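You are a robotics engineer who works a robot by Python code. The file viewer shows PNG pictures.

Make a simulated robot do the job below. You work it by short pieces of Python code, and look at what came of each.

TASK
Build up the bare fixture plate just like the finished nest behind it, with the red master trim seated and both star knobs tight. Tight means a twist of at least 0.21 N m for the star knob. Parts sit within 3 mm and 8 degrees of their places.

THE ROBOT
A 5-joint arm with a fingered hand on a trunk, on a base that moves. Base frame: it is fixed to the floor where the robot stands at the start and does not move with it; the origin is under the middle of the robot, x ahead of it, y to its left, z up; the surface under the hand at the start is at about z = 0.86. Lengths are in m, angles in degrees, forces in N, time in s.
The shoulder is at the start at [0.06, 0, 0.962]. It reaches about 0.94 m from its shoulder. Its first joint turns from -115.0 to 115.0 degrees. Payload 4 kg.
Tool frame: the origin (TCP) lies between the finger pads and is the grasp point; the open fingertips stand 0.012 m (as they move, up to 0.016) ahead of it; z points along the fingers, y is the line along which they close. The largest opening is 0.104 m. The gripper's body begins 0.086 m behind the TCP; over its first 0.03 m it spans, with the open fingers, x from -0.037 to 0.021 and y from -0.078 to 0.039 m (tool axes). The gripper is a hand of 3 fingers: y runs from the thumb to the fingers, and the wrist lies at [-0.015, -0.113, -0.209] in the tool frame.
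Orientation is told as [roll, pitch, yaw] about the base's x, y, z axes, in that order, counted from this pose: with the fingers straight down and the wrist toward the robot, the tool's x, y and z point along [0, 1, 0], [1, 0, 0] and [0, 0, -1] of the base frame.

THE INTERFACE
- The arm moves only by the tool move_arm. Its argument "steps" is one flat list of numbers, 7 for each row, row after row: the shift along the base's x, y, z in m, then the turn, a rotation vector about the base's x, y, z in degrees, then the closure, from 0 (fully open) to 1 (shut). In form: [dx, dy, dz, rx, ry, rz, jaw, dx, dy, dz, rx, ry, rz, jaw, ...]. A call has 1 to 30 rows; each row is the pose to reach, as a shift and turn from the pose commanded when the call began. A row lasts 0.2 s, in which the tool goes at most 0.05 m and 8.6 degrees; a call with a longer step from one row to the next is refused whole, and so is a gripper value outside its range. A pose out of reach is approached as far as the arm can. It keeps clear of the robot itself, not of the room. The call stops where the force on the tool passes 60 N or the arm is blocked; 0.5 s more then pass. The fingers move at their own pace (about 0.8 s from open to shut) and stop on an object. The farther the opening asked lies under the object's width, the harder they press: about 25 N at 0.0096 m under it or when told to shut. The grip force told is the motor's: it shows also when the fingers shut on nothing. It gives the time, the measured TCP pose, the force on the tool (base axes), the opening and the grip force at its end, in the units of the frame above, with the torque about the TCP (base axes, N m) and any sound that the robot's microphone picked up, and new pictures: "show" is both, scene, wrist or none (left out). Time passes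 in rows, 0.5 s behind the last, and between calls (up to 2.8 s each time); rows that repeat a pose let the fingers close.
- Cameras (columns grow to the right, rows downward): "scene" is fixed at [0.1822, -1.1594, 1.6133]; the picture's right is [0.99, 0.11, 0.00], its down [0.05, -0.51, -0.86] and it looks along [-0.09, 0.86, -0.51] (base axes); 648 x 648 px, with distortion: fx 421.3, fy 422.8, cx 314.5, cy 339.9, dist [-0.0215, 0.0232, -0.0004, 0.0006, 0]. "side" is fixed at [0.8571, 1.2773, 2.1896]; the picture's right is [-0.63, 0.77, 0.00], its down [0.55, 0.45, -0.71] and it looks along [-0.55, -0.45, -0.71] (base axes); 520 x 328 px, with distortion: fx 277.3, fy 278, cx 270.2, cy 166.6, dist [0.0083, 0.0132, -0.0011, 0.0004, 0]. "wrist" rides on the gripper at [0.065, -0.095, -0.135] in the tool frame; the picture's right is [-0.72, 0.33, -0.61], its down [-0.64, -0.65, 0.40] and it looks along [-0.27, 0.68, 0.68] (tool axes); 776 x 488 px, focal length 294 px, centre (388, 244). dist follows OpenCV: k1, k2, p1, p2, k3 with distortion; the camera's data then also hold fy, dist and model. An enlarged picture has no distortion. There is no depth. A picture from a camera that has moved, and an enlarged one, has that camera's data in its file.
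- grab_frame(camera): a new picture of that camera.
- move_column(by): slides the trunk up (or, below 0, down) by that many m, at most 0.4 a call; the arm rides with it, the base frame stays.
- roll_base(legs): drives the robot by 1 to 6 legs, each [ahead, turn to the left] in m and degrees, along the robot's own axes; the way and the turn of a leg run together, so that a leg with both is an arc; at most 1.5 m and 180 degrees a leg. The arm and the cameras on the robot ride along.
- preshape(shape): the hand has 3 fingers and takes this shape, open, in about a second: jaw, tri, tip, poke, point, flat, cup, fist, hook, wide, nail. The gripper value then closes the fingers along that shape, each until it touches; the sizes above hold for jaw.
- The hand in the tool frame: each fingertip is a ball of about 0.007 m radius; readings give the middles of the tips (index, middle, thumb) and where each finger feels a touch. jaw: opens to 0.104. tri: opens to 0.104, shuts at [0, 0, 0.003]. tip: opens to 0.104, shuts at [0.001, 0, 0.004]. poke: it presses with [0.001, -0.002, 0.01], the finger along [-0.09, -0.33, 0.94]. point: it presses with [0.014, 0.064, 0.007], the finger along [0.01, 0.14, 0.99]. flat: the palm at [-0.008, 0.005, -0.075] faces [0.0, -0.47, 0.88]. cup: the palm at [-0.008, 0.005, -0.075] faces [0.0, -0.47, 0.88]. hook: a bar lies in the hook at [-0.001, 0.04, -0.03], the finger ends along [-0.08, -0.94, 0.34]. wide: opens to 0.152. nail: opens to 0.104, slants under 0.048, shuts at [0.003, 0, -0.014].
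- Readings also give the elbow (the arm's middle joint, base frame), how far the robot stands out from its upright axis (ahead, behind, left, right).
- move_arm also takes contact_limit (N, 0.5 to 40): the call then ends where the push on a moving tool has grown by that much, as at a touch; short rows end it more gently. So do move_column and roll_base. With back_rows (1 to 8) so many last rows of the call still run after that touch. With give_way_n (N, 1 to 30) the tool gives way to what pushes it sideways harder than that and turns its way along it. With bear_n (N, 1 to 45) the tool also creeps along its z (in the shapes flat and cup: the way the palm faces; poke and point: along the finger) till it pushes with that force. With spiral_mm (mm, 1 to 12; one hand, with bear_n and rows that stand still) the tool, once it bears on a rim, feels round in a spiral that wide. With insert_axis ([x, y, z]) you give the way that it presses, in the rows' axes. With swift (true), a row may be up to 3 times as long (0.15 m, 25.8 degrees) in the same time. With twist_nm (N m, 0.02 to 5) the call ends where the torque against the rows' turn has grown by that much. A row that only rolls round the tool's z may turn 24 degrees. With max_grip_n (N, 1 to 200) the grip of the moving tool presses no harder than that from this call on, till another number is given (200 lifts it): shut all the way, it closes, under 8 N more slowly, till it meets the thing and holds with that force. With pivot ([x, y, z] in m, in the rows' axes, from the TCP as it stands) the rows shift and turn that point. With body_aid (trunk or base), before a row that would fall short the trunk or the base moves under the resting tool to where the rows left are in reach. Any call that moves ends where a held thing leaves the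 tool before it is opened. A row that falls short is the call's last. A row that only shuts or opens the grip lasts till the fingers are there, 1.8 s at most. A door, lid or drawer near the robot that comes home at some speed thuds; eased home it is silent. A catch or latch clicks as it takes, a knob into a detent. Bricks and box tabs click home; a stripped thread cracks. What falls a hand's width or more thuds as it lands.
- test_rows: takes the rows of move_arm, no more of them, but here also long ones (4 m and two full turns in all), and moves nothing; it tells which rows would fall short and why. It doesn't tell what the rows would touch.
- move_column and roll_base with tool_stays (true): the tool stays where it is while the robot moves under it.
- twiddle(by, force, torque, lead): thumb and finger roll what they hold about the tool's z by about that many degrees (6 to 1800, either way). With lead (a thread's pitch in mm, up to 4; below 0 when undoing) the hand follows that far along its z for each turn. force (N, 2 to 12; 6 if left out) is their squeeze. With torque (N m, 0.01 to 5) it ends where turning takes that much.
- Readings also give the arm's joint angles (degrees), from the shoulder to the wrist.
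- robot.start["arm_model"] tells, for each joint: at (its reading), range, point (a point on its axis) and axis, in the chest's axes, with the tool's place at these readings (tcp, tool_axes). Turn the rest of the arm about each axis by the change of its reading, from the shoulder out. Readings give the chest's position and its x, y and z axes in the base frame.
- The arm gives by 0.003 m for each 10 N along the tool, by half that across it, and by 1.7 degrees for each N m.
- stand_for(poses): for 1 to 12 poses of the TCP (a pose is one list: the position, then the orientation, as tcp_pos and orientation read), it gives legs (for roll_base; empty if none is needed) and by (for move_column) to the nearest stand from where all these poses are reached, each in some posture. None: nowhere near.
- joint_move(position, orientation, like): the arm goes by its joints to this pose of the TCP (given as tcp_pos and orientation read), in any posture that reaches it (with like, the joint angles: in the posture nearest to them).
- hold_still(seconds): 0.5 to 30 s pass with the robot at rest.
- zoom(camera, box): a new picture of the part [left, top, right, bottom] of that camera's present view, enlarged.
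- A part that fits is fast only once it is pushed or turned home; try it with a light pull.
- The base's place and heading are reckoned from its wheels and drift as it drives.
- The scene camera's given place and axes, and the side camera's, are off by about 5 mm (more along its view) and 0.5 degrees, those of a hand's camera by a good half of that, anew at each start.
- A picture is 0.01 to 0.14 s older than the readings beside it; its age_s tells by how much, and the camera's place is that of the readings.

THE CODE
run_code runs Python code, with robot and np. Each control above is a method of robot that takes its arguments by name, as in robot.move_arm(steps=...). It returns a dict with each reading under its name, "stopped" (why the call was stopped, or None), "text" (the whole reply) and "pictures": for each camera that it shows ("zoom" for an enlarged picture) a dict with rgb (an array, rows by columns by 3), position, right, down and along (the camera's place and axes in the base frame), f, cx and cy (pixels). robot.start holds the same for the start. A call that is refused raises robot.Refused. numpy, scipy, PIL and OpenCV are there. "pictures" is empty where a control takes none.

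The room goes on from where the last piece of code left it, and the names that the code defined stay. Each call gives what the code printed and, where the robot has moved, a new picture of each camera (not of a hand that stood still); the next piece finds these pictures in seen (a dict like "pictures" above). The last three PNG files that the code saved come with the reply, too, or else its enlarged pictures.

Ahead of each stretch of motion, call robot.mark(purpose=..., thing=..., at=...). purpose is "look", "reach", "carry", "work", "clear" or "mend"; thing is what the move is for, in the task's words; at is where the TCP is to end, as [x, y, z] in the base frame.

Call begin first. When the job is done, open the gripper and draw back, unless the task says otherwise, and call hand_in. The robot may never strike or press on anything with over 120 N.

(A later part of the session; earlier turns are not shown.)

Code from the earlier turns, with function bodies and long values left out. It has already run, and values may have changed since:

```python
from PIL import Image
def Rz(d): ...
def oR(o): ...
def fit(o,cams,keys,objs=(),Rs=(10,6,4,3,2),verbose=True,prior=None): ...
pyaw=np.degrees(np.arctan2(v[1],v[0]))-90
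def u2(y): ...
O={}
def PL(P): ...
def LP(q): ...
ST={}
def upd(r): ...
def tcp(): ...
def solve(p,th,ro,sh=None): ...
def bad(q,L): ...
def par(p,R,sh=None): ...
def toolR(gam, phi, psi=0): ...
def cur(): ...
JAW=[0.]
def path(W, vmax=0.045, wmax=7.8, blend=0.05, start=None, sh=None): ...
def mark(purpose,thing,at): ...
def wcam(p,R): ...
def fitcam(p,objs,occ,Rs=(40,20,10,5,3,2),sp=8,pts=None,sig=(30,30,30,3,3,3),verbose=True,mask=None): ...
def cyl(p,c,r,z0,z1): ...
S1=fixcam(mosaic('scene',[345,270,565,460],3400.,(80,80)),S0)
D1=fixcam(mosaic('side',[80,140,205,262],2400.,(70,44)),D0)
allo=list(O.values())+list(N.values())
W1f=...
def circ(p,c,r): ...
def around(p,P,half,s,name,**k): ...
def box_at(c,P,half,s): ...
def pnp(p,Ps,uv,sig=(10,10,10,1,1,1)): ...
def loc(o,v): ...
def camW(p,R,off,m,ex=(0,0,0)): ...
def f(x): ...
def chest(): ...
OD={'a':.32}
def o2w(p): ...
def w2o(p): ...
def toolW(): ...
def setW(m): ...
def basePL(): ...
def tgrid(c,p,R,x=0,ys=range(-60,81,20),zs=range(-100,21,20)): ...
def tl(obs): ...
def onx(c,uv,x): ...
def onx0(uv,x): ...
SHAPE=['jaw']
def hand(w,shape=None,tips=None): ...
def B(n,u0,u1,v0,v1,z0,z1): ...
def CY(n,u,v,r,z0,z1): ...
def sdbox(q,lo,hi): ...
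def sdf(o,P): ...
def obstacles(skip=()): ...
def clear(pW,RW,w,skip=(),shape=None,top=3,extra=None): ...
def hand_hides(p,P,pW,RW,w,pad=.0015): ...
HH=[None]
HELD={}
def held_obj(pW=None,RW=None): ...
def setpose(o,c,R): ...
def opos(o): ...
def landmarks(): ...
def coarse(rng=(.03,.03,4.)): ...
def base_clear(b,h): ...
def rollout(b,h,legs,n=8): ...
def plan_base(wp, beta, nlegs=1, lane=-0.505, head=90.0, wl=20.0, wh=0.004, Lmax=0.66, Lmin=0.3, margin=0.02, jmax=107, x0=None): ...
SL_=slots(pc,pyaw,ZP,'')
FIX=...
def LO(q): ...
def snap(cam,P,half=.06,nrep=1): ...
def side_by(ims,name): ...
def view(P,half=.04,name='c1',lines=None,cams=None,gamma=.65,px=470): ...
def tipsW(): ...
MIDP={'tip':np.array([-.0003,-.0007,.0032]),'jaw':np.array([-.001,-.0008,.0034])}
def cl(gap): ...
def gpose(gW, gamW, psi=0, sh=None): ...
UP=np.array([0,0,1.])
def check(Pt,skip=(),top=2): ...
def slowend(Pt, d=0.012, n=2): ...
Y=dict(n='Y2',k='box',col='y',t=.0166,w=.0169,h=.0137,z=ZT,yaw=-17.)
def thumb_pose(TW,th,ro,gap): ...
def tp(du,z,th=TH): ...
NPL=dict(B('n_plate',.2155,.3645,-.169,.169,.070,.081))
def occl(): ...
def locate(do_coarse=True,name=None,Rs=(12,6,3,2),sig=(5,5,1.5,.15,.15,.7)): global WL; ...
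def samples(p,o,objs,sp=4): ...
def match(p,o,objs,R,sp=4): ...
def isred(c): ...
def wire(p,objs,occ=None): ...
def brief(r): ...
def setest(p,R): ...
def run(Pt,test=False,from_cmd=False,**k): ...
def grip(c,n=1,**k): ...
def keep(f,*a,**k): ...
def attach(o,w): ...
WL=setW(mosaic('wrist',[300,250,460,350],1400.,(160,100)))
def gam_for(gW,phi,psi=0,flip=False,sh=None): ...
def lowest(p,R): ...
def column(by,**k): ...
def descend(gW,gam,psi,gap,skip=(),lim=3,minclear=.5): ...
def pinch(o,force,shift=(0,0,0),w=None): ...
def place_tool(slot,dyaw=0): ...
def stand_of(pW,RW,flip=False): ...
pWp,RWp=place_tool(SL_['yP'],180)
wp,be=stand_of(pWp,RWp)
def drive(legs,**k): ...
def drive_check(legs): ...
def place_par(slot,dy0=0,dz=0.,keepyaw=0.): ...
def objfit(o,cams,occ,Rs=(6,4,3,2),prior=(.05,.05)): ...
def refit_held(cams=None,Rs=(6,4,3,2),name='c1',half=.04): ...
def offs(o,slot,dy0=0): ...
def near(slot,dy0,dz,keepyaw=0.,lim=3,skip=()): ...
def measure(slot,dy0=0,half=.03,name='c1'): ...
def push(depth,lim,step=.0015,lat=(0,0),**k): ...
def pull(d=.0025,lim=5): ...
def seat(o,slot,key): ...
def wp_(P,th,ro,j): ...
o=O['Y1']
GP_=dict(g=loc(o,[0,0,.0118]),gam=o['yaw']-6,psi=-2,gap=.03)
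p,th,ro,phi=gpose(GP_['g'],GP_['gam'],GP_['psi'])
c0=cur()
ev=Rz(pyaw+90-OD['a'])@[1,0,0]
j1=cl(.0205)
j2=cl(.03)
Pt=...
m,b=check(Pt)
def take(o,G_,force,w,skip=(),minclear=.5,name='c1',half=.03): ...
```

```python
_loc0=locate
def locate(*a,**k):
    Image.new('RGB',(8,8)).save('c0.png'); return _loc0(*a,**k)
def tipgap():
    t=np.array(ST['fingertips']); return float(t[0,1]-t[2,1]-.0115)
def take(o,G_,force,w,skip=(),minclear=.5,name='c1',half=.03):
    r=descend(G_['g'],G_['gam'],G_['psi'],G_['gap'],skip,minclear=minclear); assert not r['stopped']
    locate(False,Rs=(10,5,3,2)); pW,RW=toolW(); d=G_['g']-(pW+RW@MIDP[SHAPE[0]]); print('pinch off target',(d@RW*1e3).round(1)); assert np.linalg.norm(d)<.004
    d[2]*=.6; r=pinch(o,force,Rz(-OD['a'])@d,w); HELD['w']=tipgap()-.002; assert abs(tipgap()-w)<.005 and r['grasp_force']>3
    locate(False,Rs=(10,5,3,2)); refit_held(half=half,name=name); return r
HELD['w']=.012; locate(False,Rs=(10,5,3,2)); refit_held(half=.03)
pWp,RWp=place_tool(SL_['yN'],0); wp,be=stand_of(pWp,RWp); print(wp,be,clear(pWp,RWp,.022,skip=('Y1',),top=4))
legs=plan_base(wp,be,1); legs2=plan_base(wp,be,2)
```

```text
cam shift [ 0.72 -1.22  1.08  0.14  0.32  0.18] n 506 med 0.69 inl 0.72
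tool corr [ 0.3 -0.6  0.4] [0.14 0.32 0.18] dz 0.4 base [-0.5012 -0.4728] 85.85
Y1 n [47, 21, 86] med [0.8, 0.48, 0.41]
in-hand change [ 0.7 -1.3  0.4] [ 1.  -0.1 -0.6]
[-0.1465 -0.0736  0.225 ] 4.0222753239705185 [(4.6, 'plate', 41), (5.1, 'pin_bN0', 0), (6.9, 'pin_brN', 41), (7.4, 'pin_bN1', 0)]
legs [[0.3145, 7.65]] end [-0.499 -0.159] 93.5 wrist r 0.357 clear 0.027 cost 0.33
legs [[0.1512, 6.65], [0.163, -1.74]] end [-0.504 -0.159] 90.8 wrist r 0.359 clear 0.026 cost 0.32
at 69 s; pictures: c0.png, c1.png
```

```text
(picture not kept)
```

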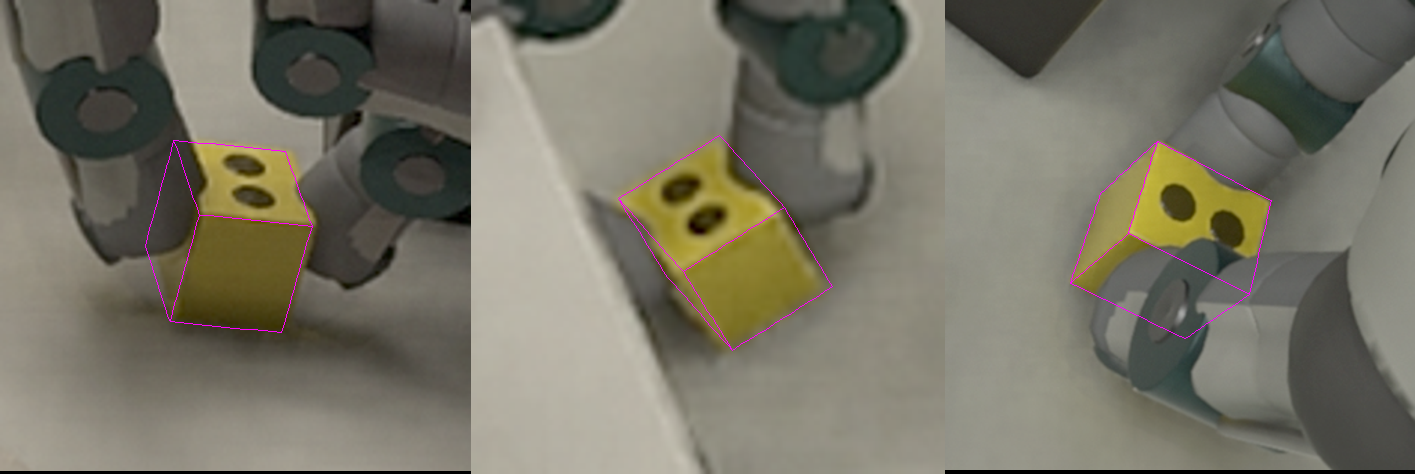

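```python
def future(legs):
    b0,h0=basePL(); b,h=rollout(b0,h0,legs)[-1] if legs else (b0,h0); B0=LP([*b0,0]); B1=LP([*b,0]); Ro=Rz(h0-h)
    return lambda pW,RW:(w2o(Ro@(pW-B1)+B0),Rz(-OD['a'])@Ro@RW)
def prepose(pW,RW,legs,z):
    p,R=future(legs)(pW,RW); th,ro,res=par(p,R); p=p.copy(); p[2]=w2o(LP([0,0,z]))[2]; print('prepose',PL(o2w(p)),round(th,1),round(ro,1),'res',round(res,2)); return p,th,ro
def transit(target,legs,z,via,jaw,lift=.03,liftoff=(0,0),minclear=10,dry=False):
    p,th,ro=prepose(*target,legs,z); c0=cur(); lo=Rz(pyaw-OD['a'])@[*liftoff,0]; s0=np.r_[c0[:3]+UP*.004,c0[3:],JAW[0]]
    W=[wp_(c0[:3]+UP*lift+lo,*c0[3:],JAW[0])]
    for q,s in via: W.append(wp_(LO(q),c0[3]+(th-c0[3])*s,c0[4]+(ro-c0[4])*s,JAW[0]+(jaw-JAW[0])*min(1,s*1.5)))
    Pt=np.r_[[s0],path(W+[wp_(p,th,ro,jaw)],blend=.05,start=s0)]; m,b=check(Pt); assert not b
    if dry: return
    r=run(Pt); assert not r['stopped']
    if legs:
        assert drive_check(legs)>minclear; r=drive(legs); assert not r['stopped']
    locate(bool(legs),Rs=(16,8,4,2))
def lower(slot,dy0,dz=.0135,skip=(),half=.03,keepyaw=0.):
    p,th,ro,d=place_par(slot,dy0,dz,keepyaw); c0=cur(); print('yaw left',round(d,2)); h=c0[2]-p[2]
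    Pt=path([wp_(p+UP*min(h*.6,.05),th,ro,JAW[0]),wp_(p+UP*.012,th,ro,JAW[0])],vmax=.03,blend=.02); Pt=np.r_[Pt,[wp_(p+UP*z,th,ro,JAW[0]) for z in(.007,.003,0)]]
    m,b=check(Pt,skip); assert not b and m>1; r=run(Pt); return measure(slot,dy0,half)
mark('carry','second yellow sensor',w2o(pWp))
transit((pWp,RWp),legs2,.115,[([.15,-.26,.115],.3)],1,lift=.05,liftoff=(-.004,-.008))
refit_held(name=None); d=lower(SL_['yN'],0,.012)
```

```text
prepose [-0.0071 -0.3973  0.115 ] 139.2 14.0 res -0.0
clear: table/4 nplate/16 nplate/33 wrail/64 SM/73 SM/68 G3/49 G3/48 G3/50 G3/64 G3/72
t 71.6 tcp [0.3576, -0.1712, 0.9781] [8.9, -2.7, -26.3] F [0.3, 0.2, 0.9] T [0.04, 0.0, -0.01] w 0.008 g 12.2 j [86.6, 39.7, 127.4, -27.6, 13.8] stop None
    touch: [[0.0011, 0.0051, 0.0049], -, [0.0034, -0.0082, 0.0035]]
    err [2.4 2.8 2.7] [-0.1  0.3  0.2]
drive: hand (34.9, 'studN') base [27, 25, 41, 58, 75, 91, 107, 124, 141, 158, 152, 136]
t 74.2 tcp [0.4326, 0.1679, 0.9776] [8.9, -2.8, -21.3] F [0.6, 0.5, -0.5] T [-0.01, 0.0, -0.04] w 0.008 g 12.1 j [86.6, 39.6, 127.3, -27.5, 13.8] stop None
    touch: [[0.0017, 0.0041, 0.0039], -, [0.0016, -0.0094, 0.0036]]
    base by wheels [-0.505 -0.167] 90.8
coarse [2.2 3.6] -0.1 score 0.76
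cam shift [ 0.31 -1.35  1.35  0.14  0.08  0.21] n 719 med 0.51 inl 0.90
tool corr [ 0.6 -0.6  1.1] [0.14 0.08 0.21] dz 1.5 base [-0.5033 -0.1649] 90.93
Y1 n [26, 22, 82] med [0.13, 0.75, 0.3]
in-hand change [0.2 0.5 1.4] [0.6 0.1 3.6]
yaw left -2.06
clear: studN/42 studN/26 studN/17 studN/16 pin_brN/13 pin_brN/10 pin_brN/8
t 76.0 tcp [0.4287, 0.1699, 0.9006] [8.8, -4.1, -20.4] F [0.6, -0.2, -0.9] T [0.02, 0.0, 0.0] w 0.008 g 11.9 j [86.3, 53.6, 123.0, -38.5, 13.2] stop None
    touch: [[0.0009, 0.0044, 0.004], -, [0.0019, -0.0077, 0.0032]]
    err [-0.4 -2.4  1.2] [ 0.   0.  -0.1]
cam shift [-0.73  0.81 -0.81  0.24 -0.28 -0.09] n 713 med 0.49 inl 0.87
tool corr [-0.5  1.2 -0.7] [ 0.24 -0.28 -0.09] dz 0.7 base [-0.503  -0.1632] 90.89
Y1 n [38, 21, 88] med [0.19, 0.49, 0.31]
in-hand change [ 0.6 -0.7 -1.3] [-0.5  0.4  0.5]
off slot mm [-1.4  1.  12.9] yaw -2.7 lean u,v [-0.5 -0.4]
at 76 s; pictures: scene, wrist, side, c0.png, c1.png
```

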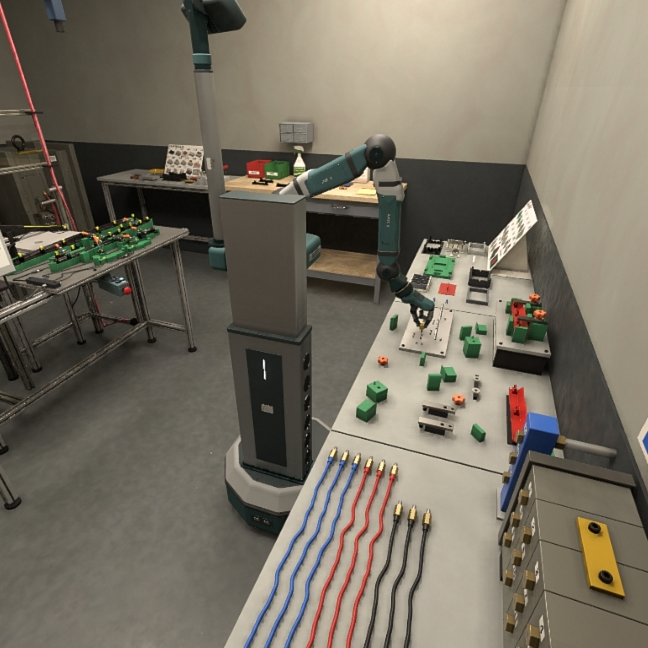

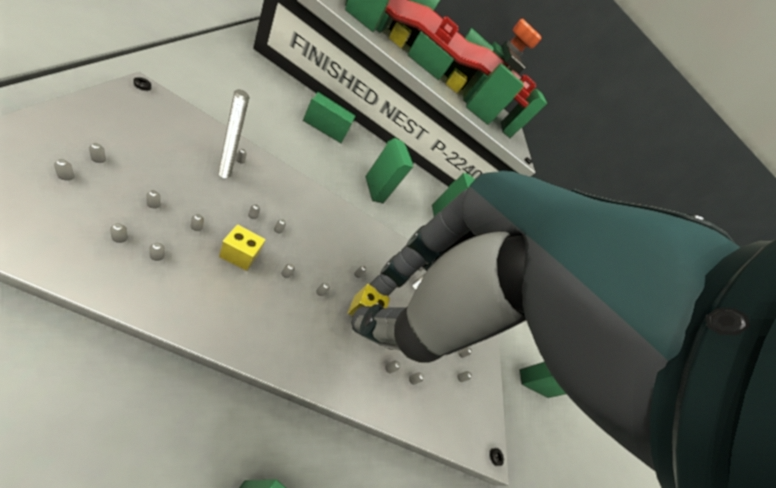

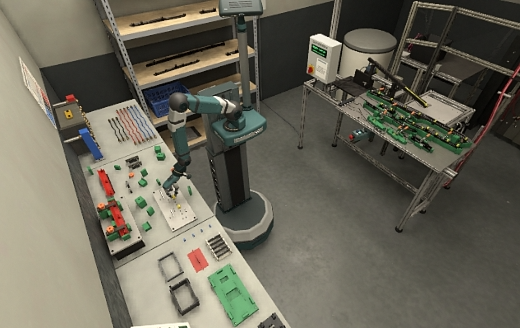

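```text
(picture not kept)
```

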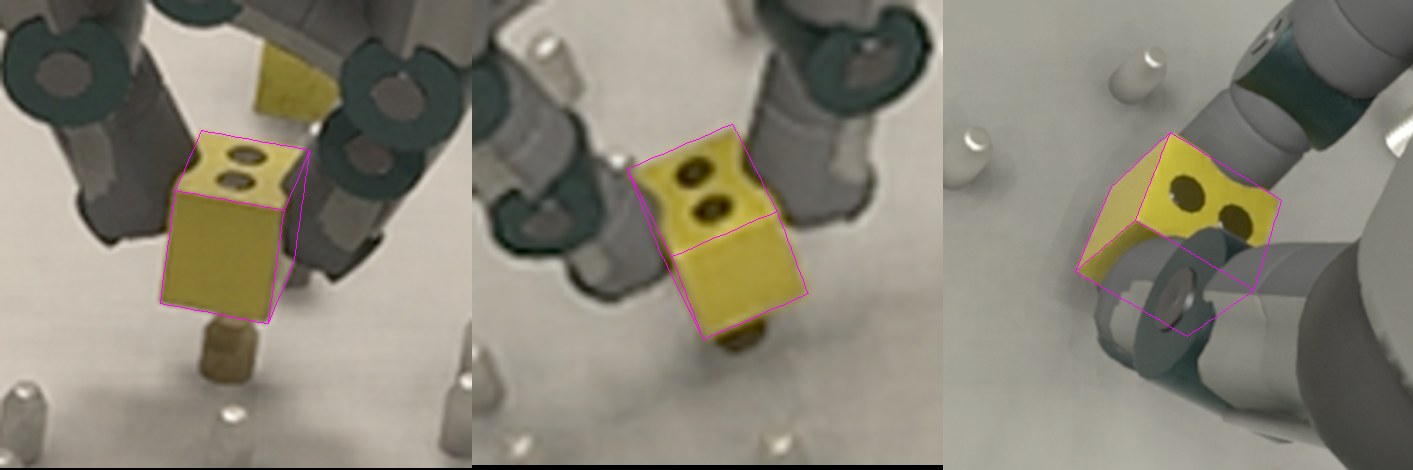

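```python
def insert(slot,dy0,tip=.0098,lim=6,half=.03,extra=.0008,skip=(),keepyaw=0.):
    r=near(slot,dy0,tip,keepyaw,skip=skip); d=measure(slot,dy0,half,name=None); assert np.hypot(d[0],d[1])<1.3,'off'
    mark('work',THING[0],tcp()[0]-UP*d[2]*1e-3); r=push(d[2]*1e-3+extra,lim,lat=(-d[0]*.8e-3,-d[1]*.8e-3)); return r
def seated(slot,name='c1',half=.035):
    c=loc(slot,[0,0,slot['h']/2]); return view(c,half,name,lambda c_:wire(c_,[slot]),cams=[snap('scene',c,half),snap('side',c,half)],px=400)
THING=['second yellow sensor']
r=insert(SL_['yN'],0,.009)
if 'snap' in r['text']: pull(.003,7)
seated(SL_['yN'],half=.025);
```

```text
clear: pin_brN/8 pin_brN/8
yaw left -2.5
t 76.9 tcp [0.4297, 0.1698, 0.896] [8.3, -3.7, -20.2] F [-0.3, -0.2, -0.4] T [0.02, 0.01, 0.02] w 0.008 g 12.0 j [86.4, 54.3, 122.1, -37.8, 12.7] stop None
    touch: [[0.0013, 0.0056, 0.0042], -, [0.0027, -0.0074, 0.0027]]
    err [-0.8 -0.7  0.2] [-0.1  0.  -0.1]
cam shift [-0.27 -0.57  0.12  0.25 -0.2   0.11] n 703 med 0.47 inl 0.87
tool corr [0.3 0.3 0.1] [ 0.25 -0.2   0.11] dz 0.8 base [-0.5026 -0.1639] 91.0
Y1 n [35, 21, 88] med [0.24, 0.37, 0.22]
in-hand change [-0.1  0.1  0.4] [0.5 0.  0.1]
off slot mm [ 0.2 -0.   8.7] yaw -2.5 lean u,v [ 0.5 -0.1]
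t 78.8 tcp [0.4296, 0.1691, 0.8877] [8.3, -3.8, -20.2] F [-0.2, -0.5, 6.2] T [0.02, 0.01, -0.01] w 0.0076 g 12.0 j [86.4, 55.8, 121.2, -38.5, 12.7] stop None
    touch: [[0.0004, 0.0062, 0.0037], -, [0.0017, -0.0081, 0.0036]]
    heard: snap
    err [-0.3 -1.2  1.3] [-0.1 -0.1 -0.2]
t 79.6 tcp [0.4299, 0.169, 0.8891] [8.3, -3.7, -20.2] F [2.1, 0.7, -0.4] T [-0.01, -0.04, -0.04] w 0.0073 g 12.0 j [86.4, 55.5, 121.5, -38.4, 12.7] stop None
    touch: [[0.0017, 0.0071, 0.0041], -, [0.0025, -0.008, 0.0032]]
at 80 s; pictures: scene, wrist, side, c0.png, c1.png
```

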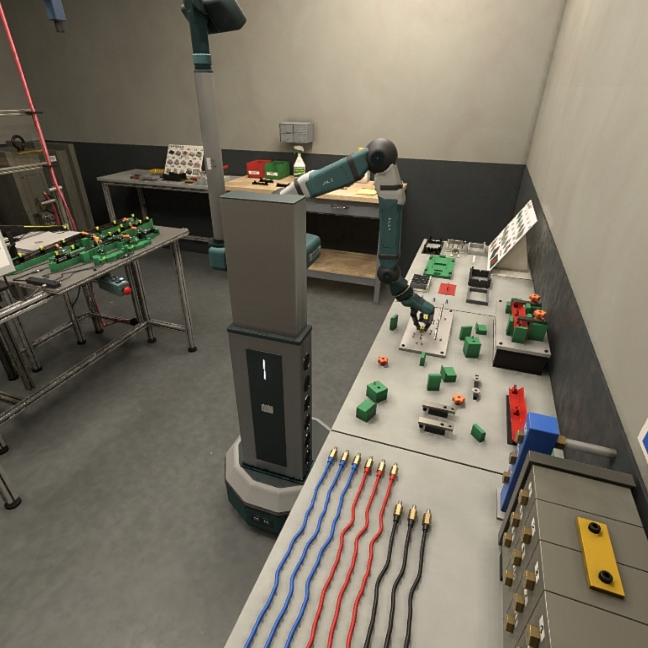

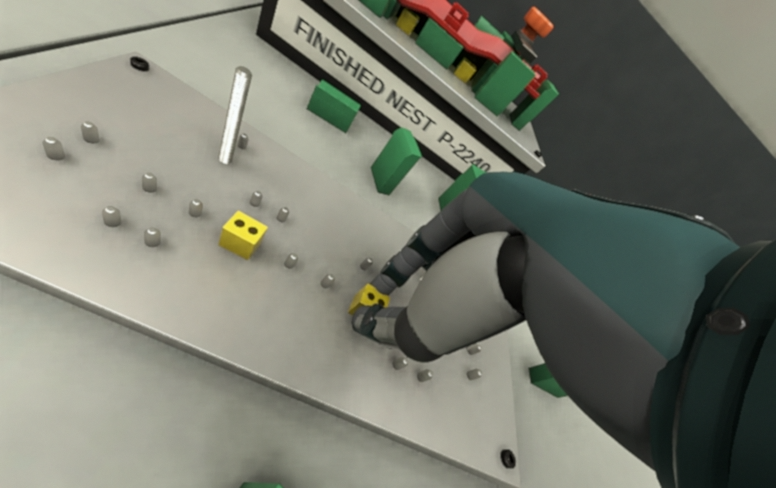

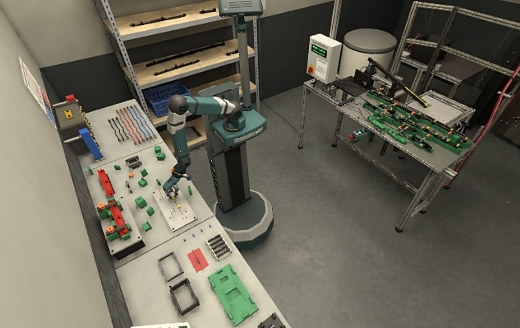

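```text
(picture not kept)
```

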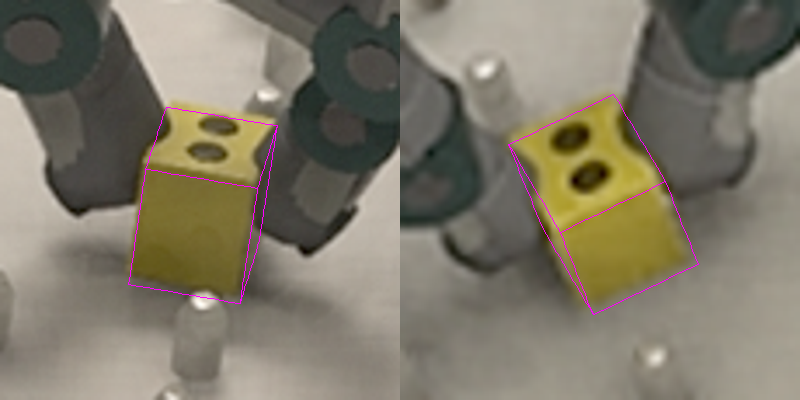

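```python
r=pull(.0016,4); seat(O['Y1'],SL_['yN'],'brN'); keep(grip,cl(.022))
RIS=dict(B('n_riser',.220,.3595,-.164,.164,0,.07)); HH[0]=None
fit(RIS,[S1,D1,W1f],['x','y','t','w'],allo+[NPL],Rs=(8,5,3,2)); q=PL(opos(RIS)); print('riser front',q[0]-RIS['t']/2,'v',q[1]-RIS['w']/2,q[1]+RIS['w']/2)
def sim_place(o,slot,dy0,gl,dg,phi,psi,gap,skip=(),top=3):
    R=toolR(slot['yaw']+dy0+dg,phi,psi); g=opos(slot)+Rz(slot['yaw']+dy0)@gl; p=g-R@MIDP[SHAPE[0]]; return clear(p,R,gap,skip=(o['n'],)+skip,top=top)
o=O['SL']
for phi in(5,9,14,20):
    for off in(-.003,-.007,-.011): print(phi,off,sim_place(o,SL_['sP'],0,[0,off,.0125],0,phi,0,.039))
print(gpose(loc(o,[0,0,.012]),o['yaw']-6,0)[3])
```

```text
t 81.0 tcp [0.43, 0.169, 0.8893] [8.3, -3.7, -20.2] F [0.4, 0.6, -1.2] T [-0.01, -0.01, 0.02] w 0.0074 g 12.0 j [86.4, 55.5, 121.5, -38.4, 12.7] stop stopped in row 3: the force on the tool changed by as much as was asked; the commanded pose now lies on the row's line, as far along as the tool got
    touch: [[0.001, 0.0063, 0.004], -, [0.0022, -0.0082, 0.0033]]
    stopped in row 3: the force on the tool changed by as much as was asked; the commanded pose now lies on the row's line, as far along as the tool got
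t 82.3 tcp [0.4301, 0.1689, 0.8895] [8.3, -3.7, -20.3] F [-0.5, 0.3, 0.2] T [-0.02, 0.01, 0.01] w 0.0234 g 0.1 j [86.4, 55.4, 121.5, -38.4, 12.7] stop None
    mean force: [-0.02, 0.04, -0.18]
    tips [[-0.0001, 0.018, 0.0045], [-0.009, -0.0036, -0.0509], [-0.0005, -0.0191, 0.003]]
n_riser x=737.0 y=119.7 t=139.9 w=326.7 | n [138, 93, 64] med 0.39
riser front 0.2200517135433478 v -0.16415237686215406 0.1625929565999918
5 -0.003 [(-4.7, 'studP', 9), (-2.0, 'pin_fP0', 40), (2.4, 'pin_fP1', 40)]
5 -0.007 [(-3.5, 'studP', 9), (-3.1, 'pin_fP0', 40), (5.1, 'plate', 0)]
5 -0.011 [(-3.1, 'pin_fP0', 40), (-0.9, 'studP', 9), (5.1, 'plate', 0)]
9 -0.003 [(-4.1, 'studP', 9), (-2.0, 'pin_fP0', 40), (2.5, 'pin_fP1', 40)]
9 -0.007 [(-3.1, 'pin_fP0', 40), (-1.9, 'studP', 9), (5.2, 'plate', 0)]
9 -0.011 [(-3.1, 'pin_fP0', 40), (1.2, 'studP', 9), (5.2, 'plate', 0)]
14 -0.003 [(-2.2, 'studP', 9), (-2.0, 'pin_fP0', 40), (2.5, 'pin_fP1', 40)]
14 -0.007 [(-3.0, 'pin_fP0', 40), (0.7, 'studP', 9), (5.3, 'plate', 0)]
14 -0.011 [(-3.0, 'pin_fP0', 40), (4.1, 'studP', 9), (5.3, 'plate', 0)]
20 -0.003 [(-2.0, 'pin_fP0', 40), (0.8, 'studP', 9), (2.5, 'pin_fP1', 40)]
20 -0.007 [(-3.0, 'pin_fP0', 40), (4.1, 'studP', 8), (5.5, 'plate', 0)]
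20 -0.011 [(-3.0, 'pin_fP0', 40), (5.5, 'plate', 0), (7.4, 'studP', 6)]
8.272838830223943
at 82 s; pictures: scene, wrist, side
```

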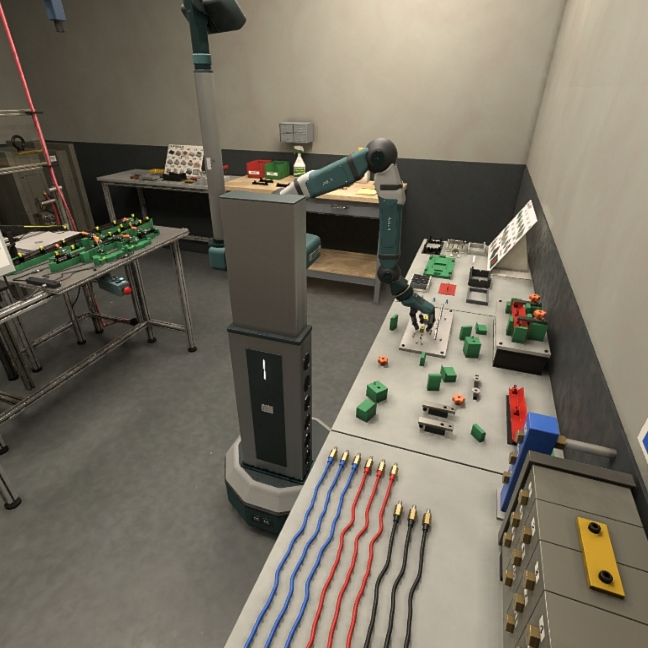

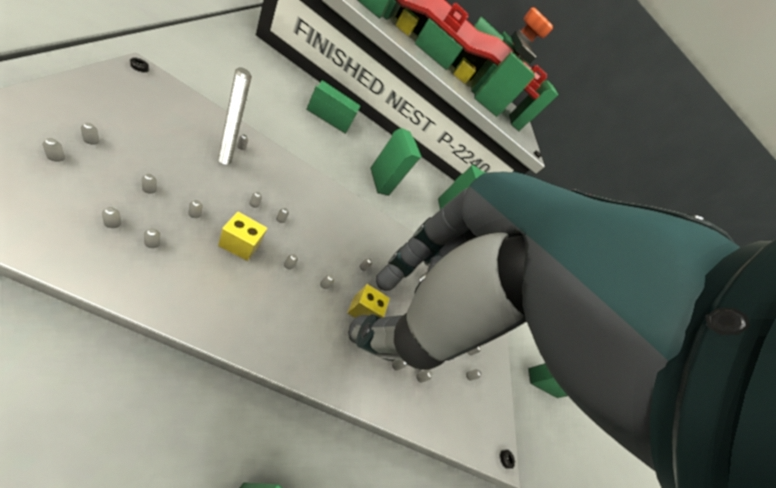

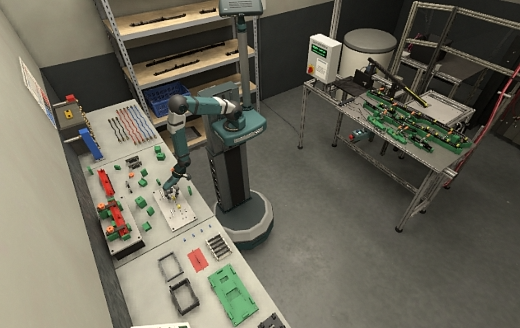

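```python
def pick_target(gW,gam,phi,psi=0):
    RW=toolR(gam,phi,psi); return gW-RW@MIDP[SHAPE[0]],RW
o=O['SL']; print(sim_place(o,SL_['sP'],0,[0,-.0055,.015],-8,22,3,.039,top=4))
gS=loc(o,[-.013,-.0055,.015]); tg=pick_target(gS,o['yaw']-8,22,3); wp,be=stand_of(*tg); legs=plan_base(wp,be,1,Lmax=.65)
print('final',clear(*tg,.036,skip=('SL',),top=3))
for gap in(.08,.1):
    tg0=pick_target(loc(o,[.01735+.0025-gap/2,-.002,.0155]),o['yaw']-3,19,1); print(gap,clear(*tg0,gap,top=4))
THING[0]='low support block'; mark('reach',THING[0],w2o(tg0[0]))
transit((tg0[0]-u2(pyaw)*.025,tg0[1]),legs,.135,[([.02,-.02,.135],.3)],.03,lift=.07,dry=True)
```

```text
[(1.9, 'pin_fP0', 40), (3.9, 'pin_fP1', 40), (6.7, 'plate', 0), (7.5, 'studP', 5)]
legs [[-0.2178, -1.94]] end [-0.502 -0.382] 89.1 wrist r 0.627 clear 0.053 cost 0.22
final [(5.4, 'nplate', 14), (6.7, 'table', 0), (7.3, 'riser', 10)]
0.08 [(1.9, 'SL', 0), (3.4, 'riser', 9), (5.1, 'nplate', 12), (7.6, 'table', 0)]
0.1 [(1.9, 'SL', 0), (5.2, 'riser', 4), (7.5, 'table', 0), (9.9, 'plate', 41)]
prepose [0.1082 0.2881 0.135 ] 140.0 31.3 res -0.77
clear: Y1/3 studN/14 studN/34 studN/53 studP/85 studP/61 studP/54 studP/68 other/94 other/77 other/74 other/74 other/74
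at 82 s; pictures: none, as the robot has not moved
```

```python
transit((tg0[0]-u2(pyaw)*.025,tg0[1]),legs,.135,[([.02,-.02,.135],.3)],.03,lift=.07)
G_=dict(g=loc(o,[.01735+.003-.05,-.002,.0158]),gam=o['yaw']-3,psi=1,gap=.1)
p,th,ro,phi=gpose(G_['g'],G_['gam'],G_['psi']); eu=Rz(pyaw-OD['a'])@[1,0,0]; print(phi)
Pt=slowend(path([wp_(p+UP*.06-eu*.016,th,ro,.03),wp_(p+UP*.02-eu*.010,th,ro,.03)],vmax=.025,blend=.02)); m,b=check(Pt); assert m>6 and not b
r=run(Pt); locate(False,Rs=(10,5,3,2)); print(ST['fingertips'],((tipsW()-opos(o))@oR(o)*1e3).round(1))
pW,RW=toolW(); Sx=hand(.1); view(loc(o,[.02,0,.035]),.045,'c1',lambda c:[circ(c,pW+RW@s[:3],s[3]) for s in Sx[:20:2]]+wire(c,[o]));
```

```text
prepose [0.1082 0.2881 0.135 ] 140.0 31.3 res -0.77
clear: Y1/3 studN/14 studN/34 studN/53 studP/85 studP/61 studP/54 studP/68 other/94 other/77 other/74 other/74 other/74
t 85.4 tcp [0.637, 0.4599, 0.9936] [19.5, 1.4, -9.1] F [0.5, -0.3, 0.6] T [-0.01, -0.01, -0.05] w 0.0956 g 0.1 j [60.7, 60.8, 73.5, 5.8, 31.5] stop None
    err [ 0.9  2.6 -1.4] [-0.   0.2 -0.2]
drive: hand (51.3, 'nplate') base [160, 143, 121, 99, 76, 53]
t 87.3 tcp [0.5952, 0.2286, 0.9963] [19.6, 1.3, -11.0] F [0.0, -0.8, -1.0] T [0.01, 0.02, 0.02] w 0.0956 g 0.0 j [60.7, 60.6, 73.7, 5.7, 31.3] stop None
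    base by wheels [-0.502 -0.374] 88.9
coarse [-2.2 -3.4] 0.01 score 0.88
cam shift [ 1.24 -0.39  0.36  0.26  0.01  0.16] n 528 med 0.61 inl 0.87
tool corr [1.1 0.8 0.2] [0.26 0.01 0.16] dz 1.0 base [-0.5007 -0.3789] 89.05
18.881763385202003
clear: nplate/40 nplate/26 nplate/17 nplate/13 nplate/13 nplate/12 SL/10
t 89.2 tcp [0.6067, 0.2197, 0.9] [18.8, 0.9, -10.6] F [0.1, -0.5, -0.1] T [0.01, 0.01, -0.03] w 0.0956 g 0.1 j [61.6, 74.4, 63.4, 2.0, 29.8] stop None
    err [ 1.4 -1.7  1.3] [-0.1 -0.1  0.4]
cam shift [-1.38  1.3  -0.32  0.18 -0.23 -0.07] n 709 med 0.69 inl 0.81
tool corr [-1.2  1.4 -0.1] [ 0.18 -0.23 -0.07] dz 0.9 base [-0.5027 -0.3757] 88.97
[[-0.0006, 0.0567, 0.0032], [-0.009, -0.0038, -0.0467], [0.0001, -0.0576, 0.0022]] [[ 17.   -2.8  35.1]
 [-43.7 -24.1  80.6]
 [-97.1   2.8  38.1]]
at 89 s; pictures: scene, wrist, side, c0.png, c1.png
```

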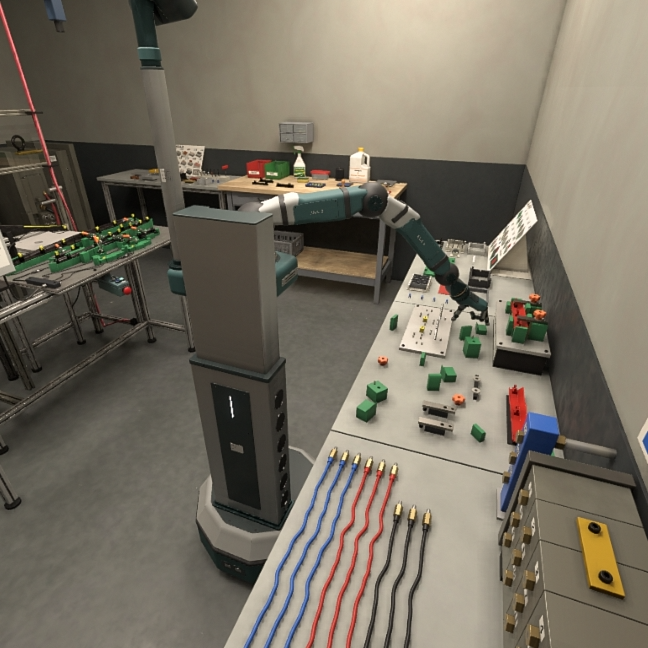

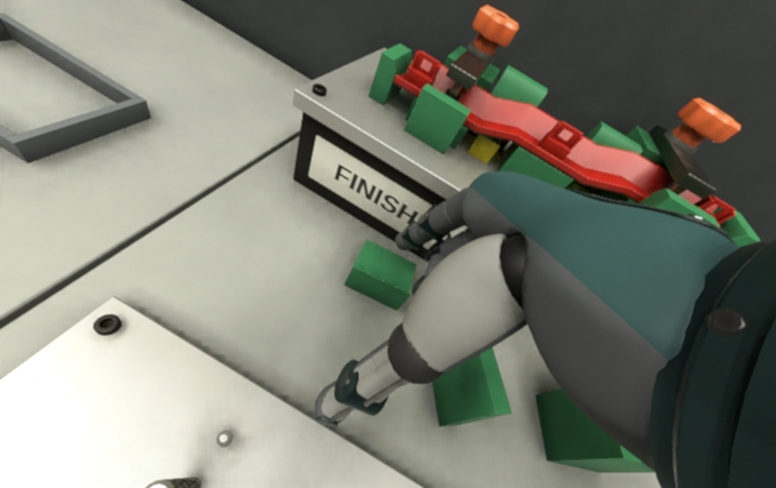

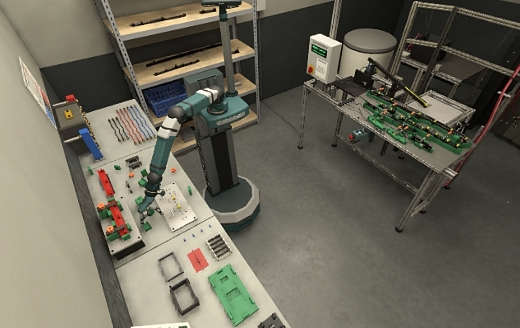

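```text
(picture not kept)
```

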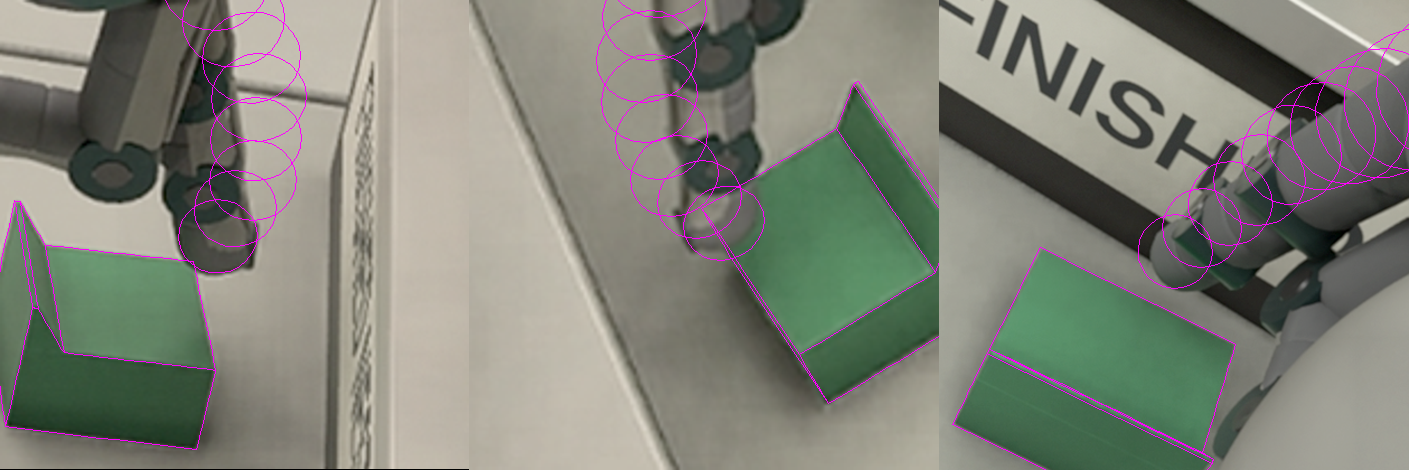

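```python
src=open('lib4.py').read(); s=src[src.index('def hand('):src.index('MID_TIP=')].replace('f+7-.12*d','f+7-.25*d').replace('36+.55*d','36+.38*d'); exec(s); open('lib7.py','w').write(s)
G_['g']=loc(o,[.01735+.004-.05,-.001,.0150]); p,th,ro,phi=gpose(G_['g'],G_['gam'],G_['psi']); c0=cur()
Pt=np.array([wp_(p+UP*z-eu*u,th,ro,.03) for z,u in((.018,.005),(.014,.001),(.009,0),(.004,0),(0,0))]); m,b=check(Pt); assert m>1.5
r=run(Pt,contact_limit=3); assert not r['stopped']; locate(False,Rs=(10,5,3,2)); print(((tipsW()-opos(o))@oR(o)*1e3).round(1))
# close to a 44 mm gap while the hand advances: the index ends 13 mm nearer
ey=Rz(-OD['a'])@u2(G_['gam']); t0=((tipsW()-opos(o))@oR(o))[0]; i0=t0[0]; i1=.01735+.0068-.013; c0=cur(); Pt=[]
for s in np.linspace(0,1,8)[1:]:
    gap=.1+(.046-.1)*s; yi=gap/2+.0063; Pt.append(wp_(c0[:3]+ey*((i0+(i1-i0)*s)-i0+(.0565-yi)),c0[3],c0[4],cl(gap)))
Pt=np.array(Pt); check(Pt,skip=('SL',)); r=run(Pt,contact_limit=4)
q=opos(o)-u2(G_['gam'])*.013; o.update(x=q[0],y=q[1]); o['lm']=False; locate(False,Rs=(10,5,3,2))
cams=[snap('scene',opos(o),.05),snap('side',opos(o),.05),WL]; fit(o,cams,['x','y','yaw'],occl(),Rs=(14,8,4,3,2)); o['lm']=True
print(PL(opos(o)),o['yaw']-pyaw,((tipsW()-opos(o))@oR(o)*1e3).round(1)); view(loc(o,[0,0,.02]),.045,'c1',lambda c:wire(c,[o]),cams=cams);
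```

```text
clear: SL/9 SL/7 SL/5 SL/4 SL/3
t 90.7 tcp [0.6191, 0.2171, 0.8785] [18.8, 0.9, -11.2] F [-0.7, -0.1, -1.6] T [0.01, 0.06, 0.03] w 0.0956 g 0.1 j [62.0, 79.4, 56.7, 3.9, 29.9] stop None
    err [ 2.  -0.7  0.5] [ 0.1 -0.1 -0. ]
cam shift [-0.58 -0.28 -0.87  0.2  -0.08 -0.15] n 684 med 0.67 inl 0.74
tool corr [-0.5 -0.1 -0.9] [ 0.2  -0.08 -0.15] dz 0.0 base [-0.5041 -0.374 ] 88.82
[[ 28.7  -4.8  13.2]
 [-32.3 -25.4  58.8]
 [-85.3   1.8  16.3]]
clear: table/6 table/6 table/6 table/7 table/7 table/7 table/7
t 92.6 tcp [0.6264, 0.2145, 0.8766] [18.7, 0.7, -11.3] F [-1.1, 0.1, -1.4] T [0.01, -0.01, -0.02] w 0.0491 g 0.4 j [62.3, 81.0, 53.2, 5.7, 29.7] stop None
    err [-0.5 -1.8 -1.5] [-0.  -0.2  0.2]
cam shift [-0.51  0.32 -0.93 -0.07 -0.02  0.03] n 518 med 0.47 inl 0.87
tool corr [-0.5  0.1 -0.9] [-0.07 -0.02  0.03] dz -0.8 base [-0.5043 -0.3743] 88.85
SL x=630.6 y=204.9 yaw=-13.7 | n [87, 110, 206] med 0.69
[0.1654 0.0545 0.    ] 1.1321100045430956 [[ 24.1  -1.5  11.7]
 [ -9.1 -27.6  57.5]
 [-40.3  -4.   13.4]]
at 93 s; pictures: scene, wrist, side, c0.png, c1.png
```

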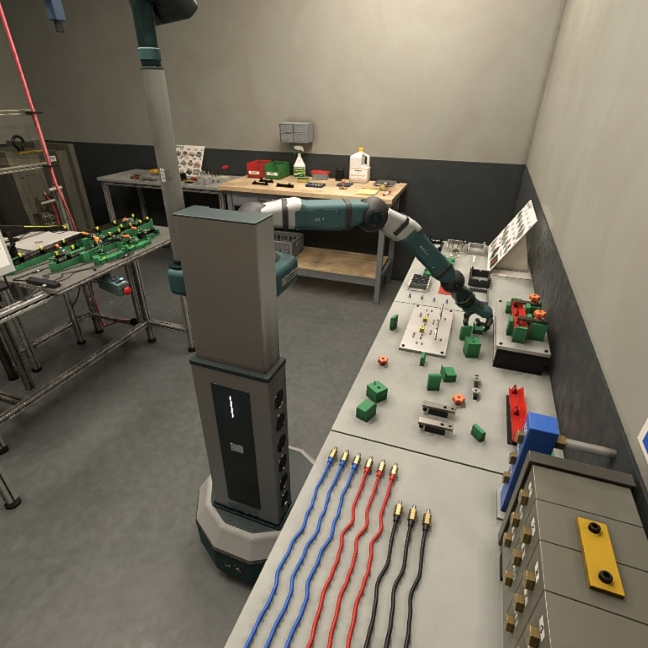

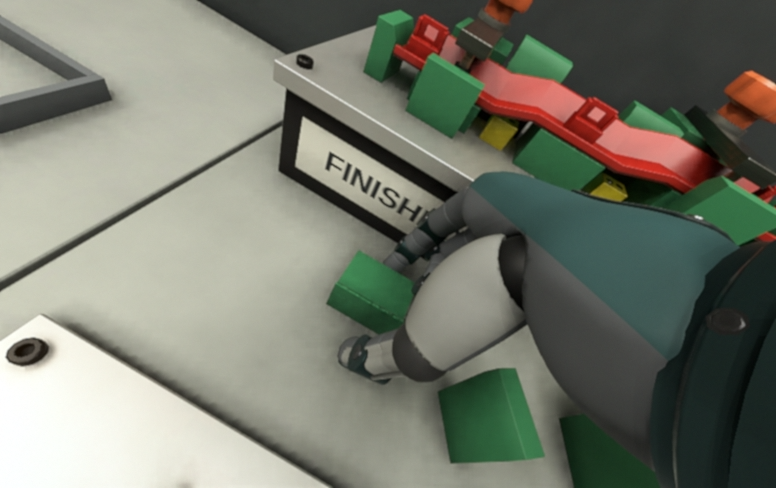

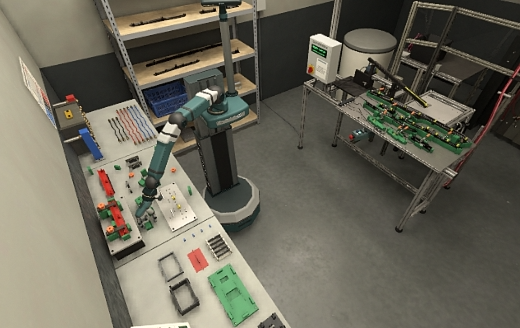

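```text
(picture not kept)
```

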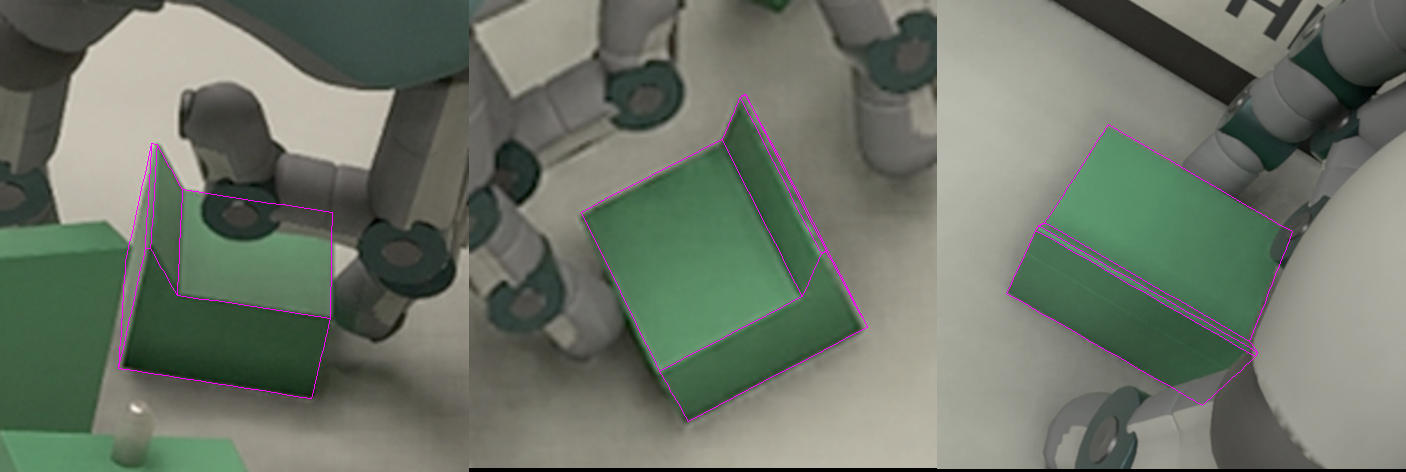

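```python
G_=dict(g=loc(o,[0,-.0048,.0152]),gam=o['yaw']-6.5,psi=3,gap=.044)
p,th,ro,phi=gpose(G_['g'],G_['gam'],G_['psi']); print(phi,sim_place(o,SL_['sP'],0,[0,-.0048,.0152],-6.5,phi,3,.039,top=4)); c0=cur(); t=np.r_[p,th,ro]
Pt=np.array([[*(c0+(t-c0)*s),cl(.047)] for s in(.35,.7,1)]); Pt[0,:3]+=eu*.002; Pt[-1,5]=cl(.044); m,b=check(Pt); r=run(Pt,contact_limit=4)
def finish_pinch(o,G_,force,w,half=.04,name='c1'):
    locate(False,Rs=(10,5,3,2)); pW,RW=toolW(); d=G_['g']-(pW+RW@MIDP[SHAPE[0]]); print('pinch off target',(d@RW*1e3).round(1)); assert np.linalg.norm(d)<.004
    d[2]*=.7; r=pinch(o,force,Rz(-OD['a'])@d,w); HELD['w']=tipgap()-.002; assert abs(tipgap()-w)<.005 and r['grasp_force']>3
    locate(False,Rs=(10,5,3,2)); refit_held(half=half,name=name); print('tips in part',((tipsW()-opos(o))@oR(o)*1e3).round(1)[[0,2]]); return r
def take(o,G_,force,w,skip=(),minclear=.5,name='c1',half=.04):
    r=descend(G_['g'],G_['gam'],G_['psi'],G_['gap'],skip,minclear=minclear); assert not r['stopped']
    return finish_pinch(o,G_,force,w,half,name)
finish_pinch(o,G_,15,.035)
pWp,RWp=place_tool(SL_['sP'],0); wp,be=stand_of(pWp,RWp); print(wp,be,clear(pWp,RWp,.039,skip=('SL',),top=4)); legs=plan_base(wp,be,1)
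```

```text
25.314211367257645 [(2.1, 'pin_fP0', 40), (4.1, 'pin_fP1', 40), (6.9, 'plate', 0), (7.2, 'studP', 4)]
clear: SL/3 SL/3 SL/4
t 93.7 tcp [0.6332, 0.2116, 0.8805] [25.3, 3.2, -20.1] F [-0.5, 0.9, 0.7] T [0.04, 0.0, -0.03] w 0.045 g 0.2 j [62.9, 81.0, 53.7, 4.2, 40.7] stop None
    err [-0.6 -0.5  0.7] [ 0.1  0.2 -0.1]
cam shift [ 0.5   0.26  1.81  0.15 -0.02 -0.06] n 727 med 0.49 inl 0.78
tool corr [0.3 0.7 1.7] [ 0.15 -0.02 -0.06] dz 0.9 base [-0.5044 -0.3729] 88.79
pinch off target [-1.3 -0.   1.5]
t 95.2 tcp [0.6351, 0.2125, 0.879] [25.3, 3.1, -20.1] F [0.1, 0.6, -0.1] T [-0.02, 0.02, 0.01] w 0.0312 g 15.3 j [63.0, 81.4, 53.4, 4.1, 40.6] stop None
    mean force: [-0.04, 0.0, 0.35]
    touch: [[-0.0009, 0.0171, 0.0041], -, [0.0008, -0.018, 0.0034]]
    err [1.4 1.5 0.4] [-0.  0. -0.]
    tips [[0.0002, 0.0212, 0.0037], [-0.009, -0.0042, -0.0515], [-0.0007, -0.0229, 0.0026]]
cam shift [-0.09 -0.86 -1.08 -0.   -0.13 -0.03] n 648 med 0.51 inl 0.87
tool corr [ 0.5 -0.8 -0.9] [-0.   -0.13 -0.03] dz 0.0 base [-0.5042 -0.3734] 88.76
SL n [71, 103, 151] med [0.7, 0.47, 0.34]
in-hand change [0.5 1.  0.2] [-1.5  0.2  0.7]
tips in part [[ 21.5  -6.2  14.1]
 [-22.3  -3.3  17.9]]
[-0.1238 -0.0189  0.2206] 26.385591937171455 [(3.1, 'pin_fP0', 40), (5.3, 'pin_fP1', 40), (6.6, 'studP', 5), (7.1, 'plate', 0)]
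legs [[0.1058, 1.83]] end [-0.504 -0.268] 90.6 wrist r 0.425 clear 0.068 cost 0.11
at 95 s; pictures: scene, wrist, side, c0.png, c1.png
```

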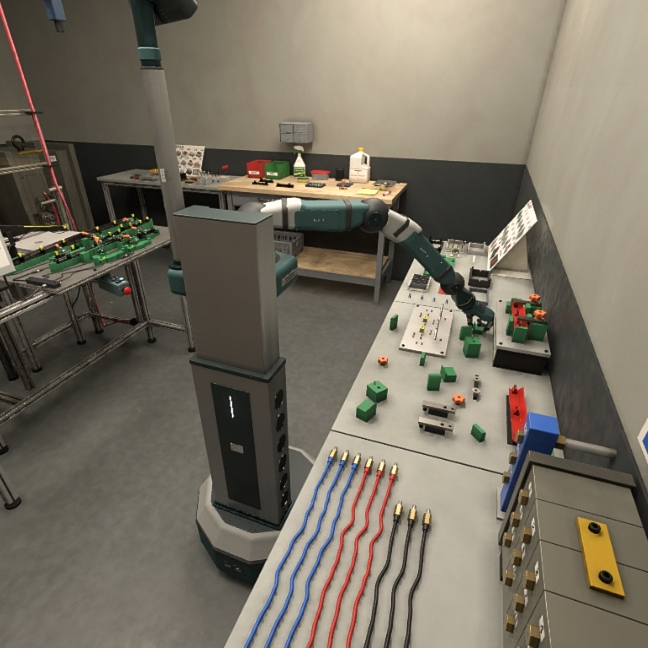

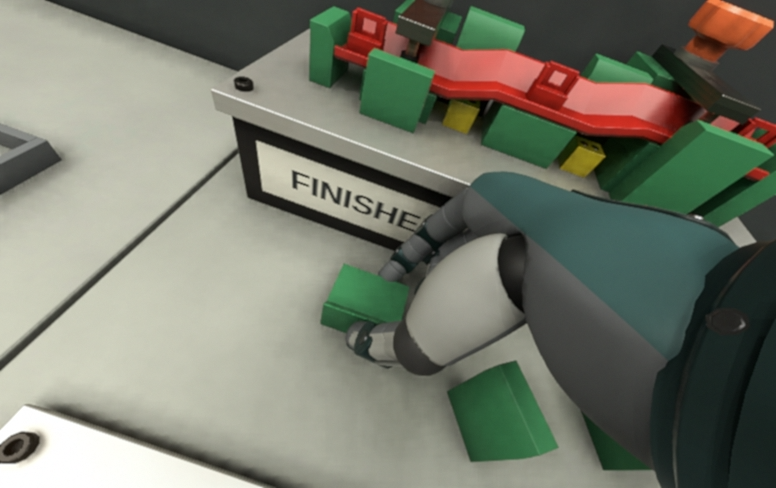

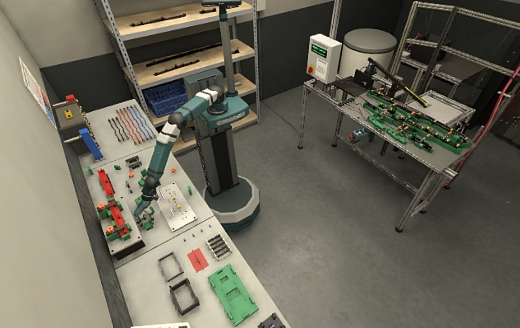

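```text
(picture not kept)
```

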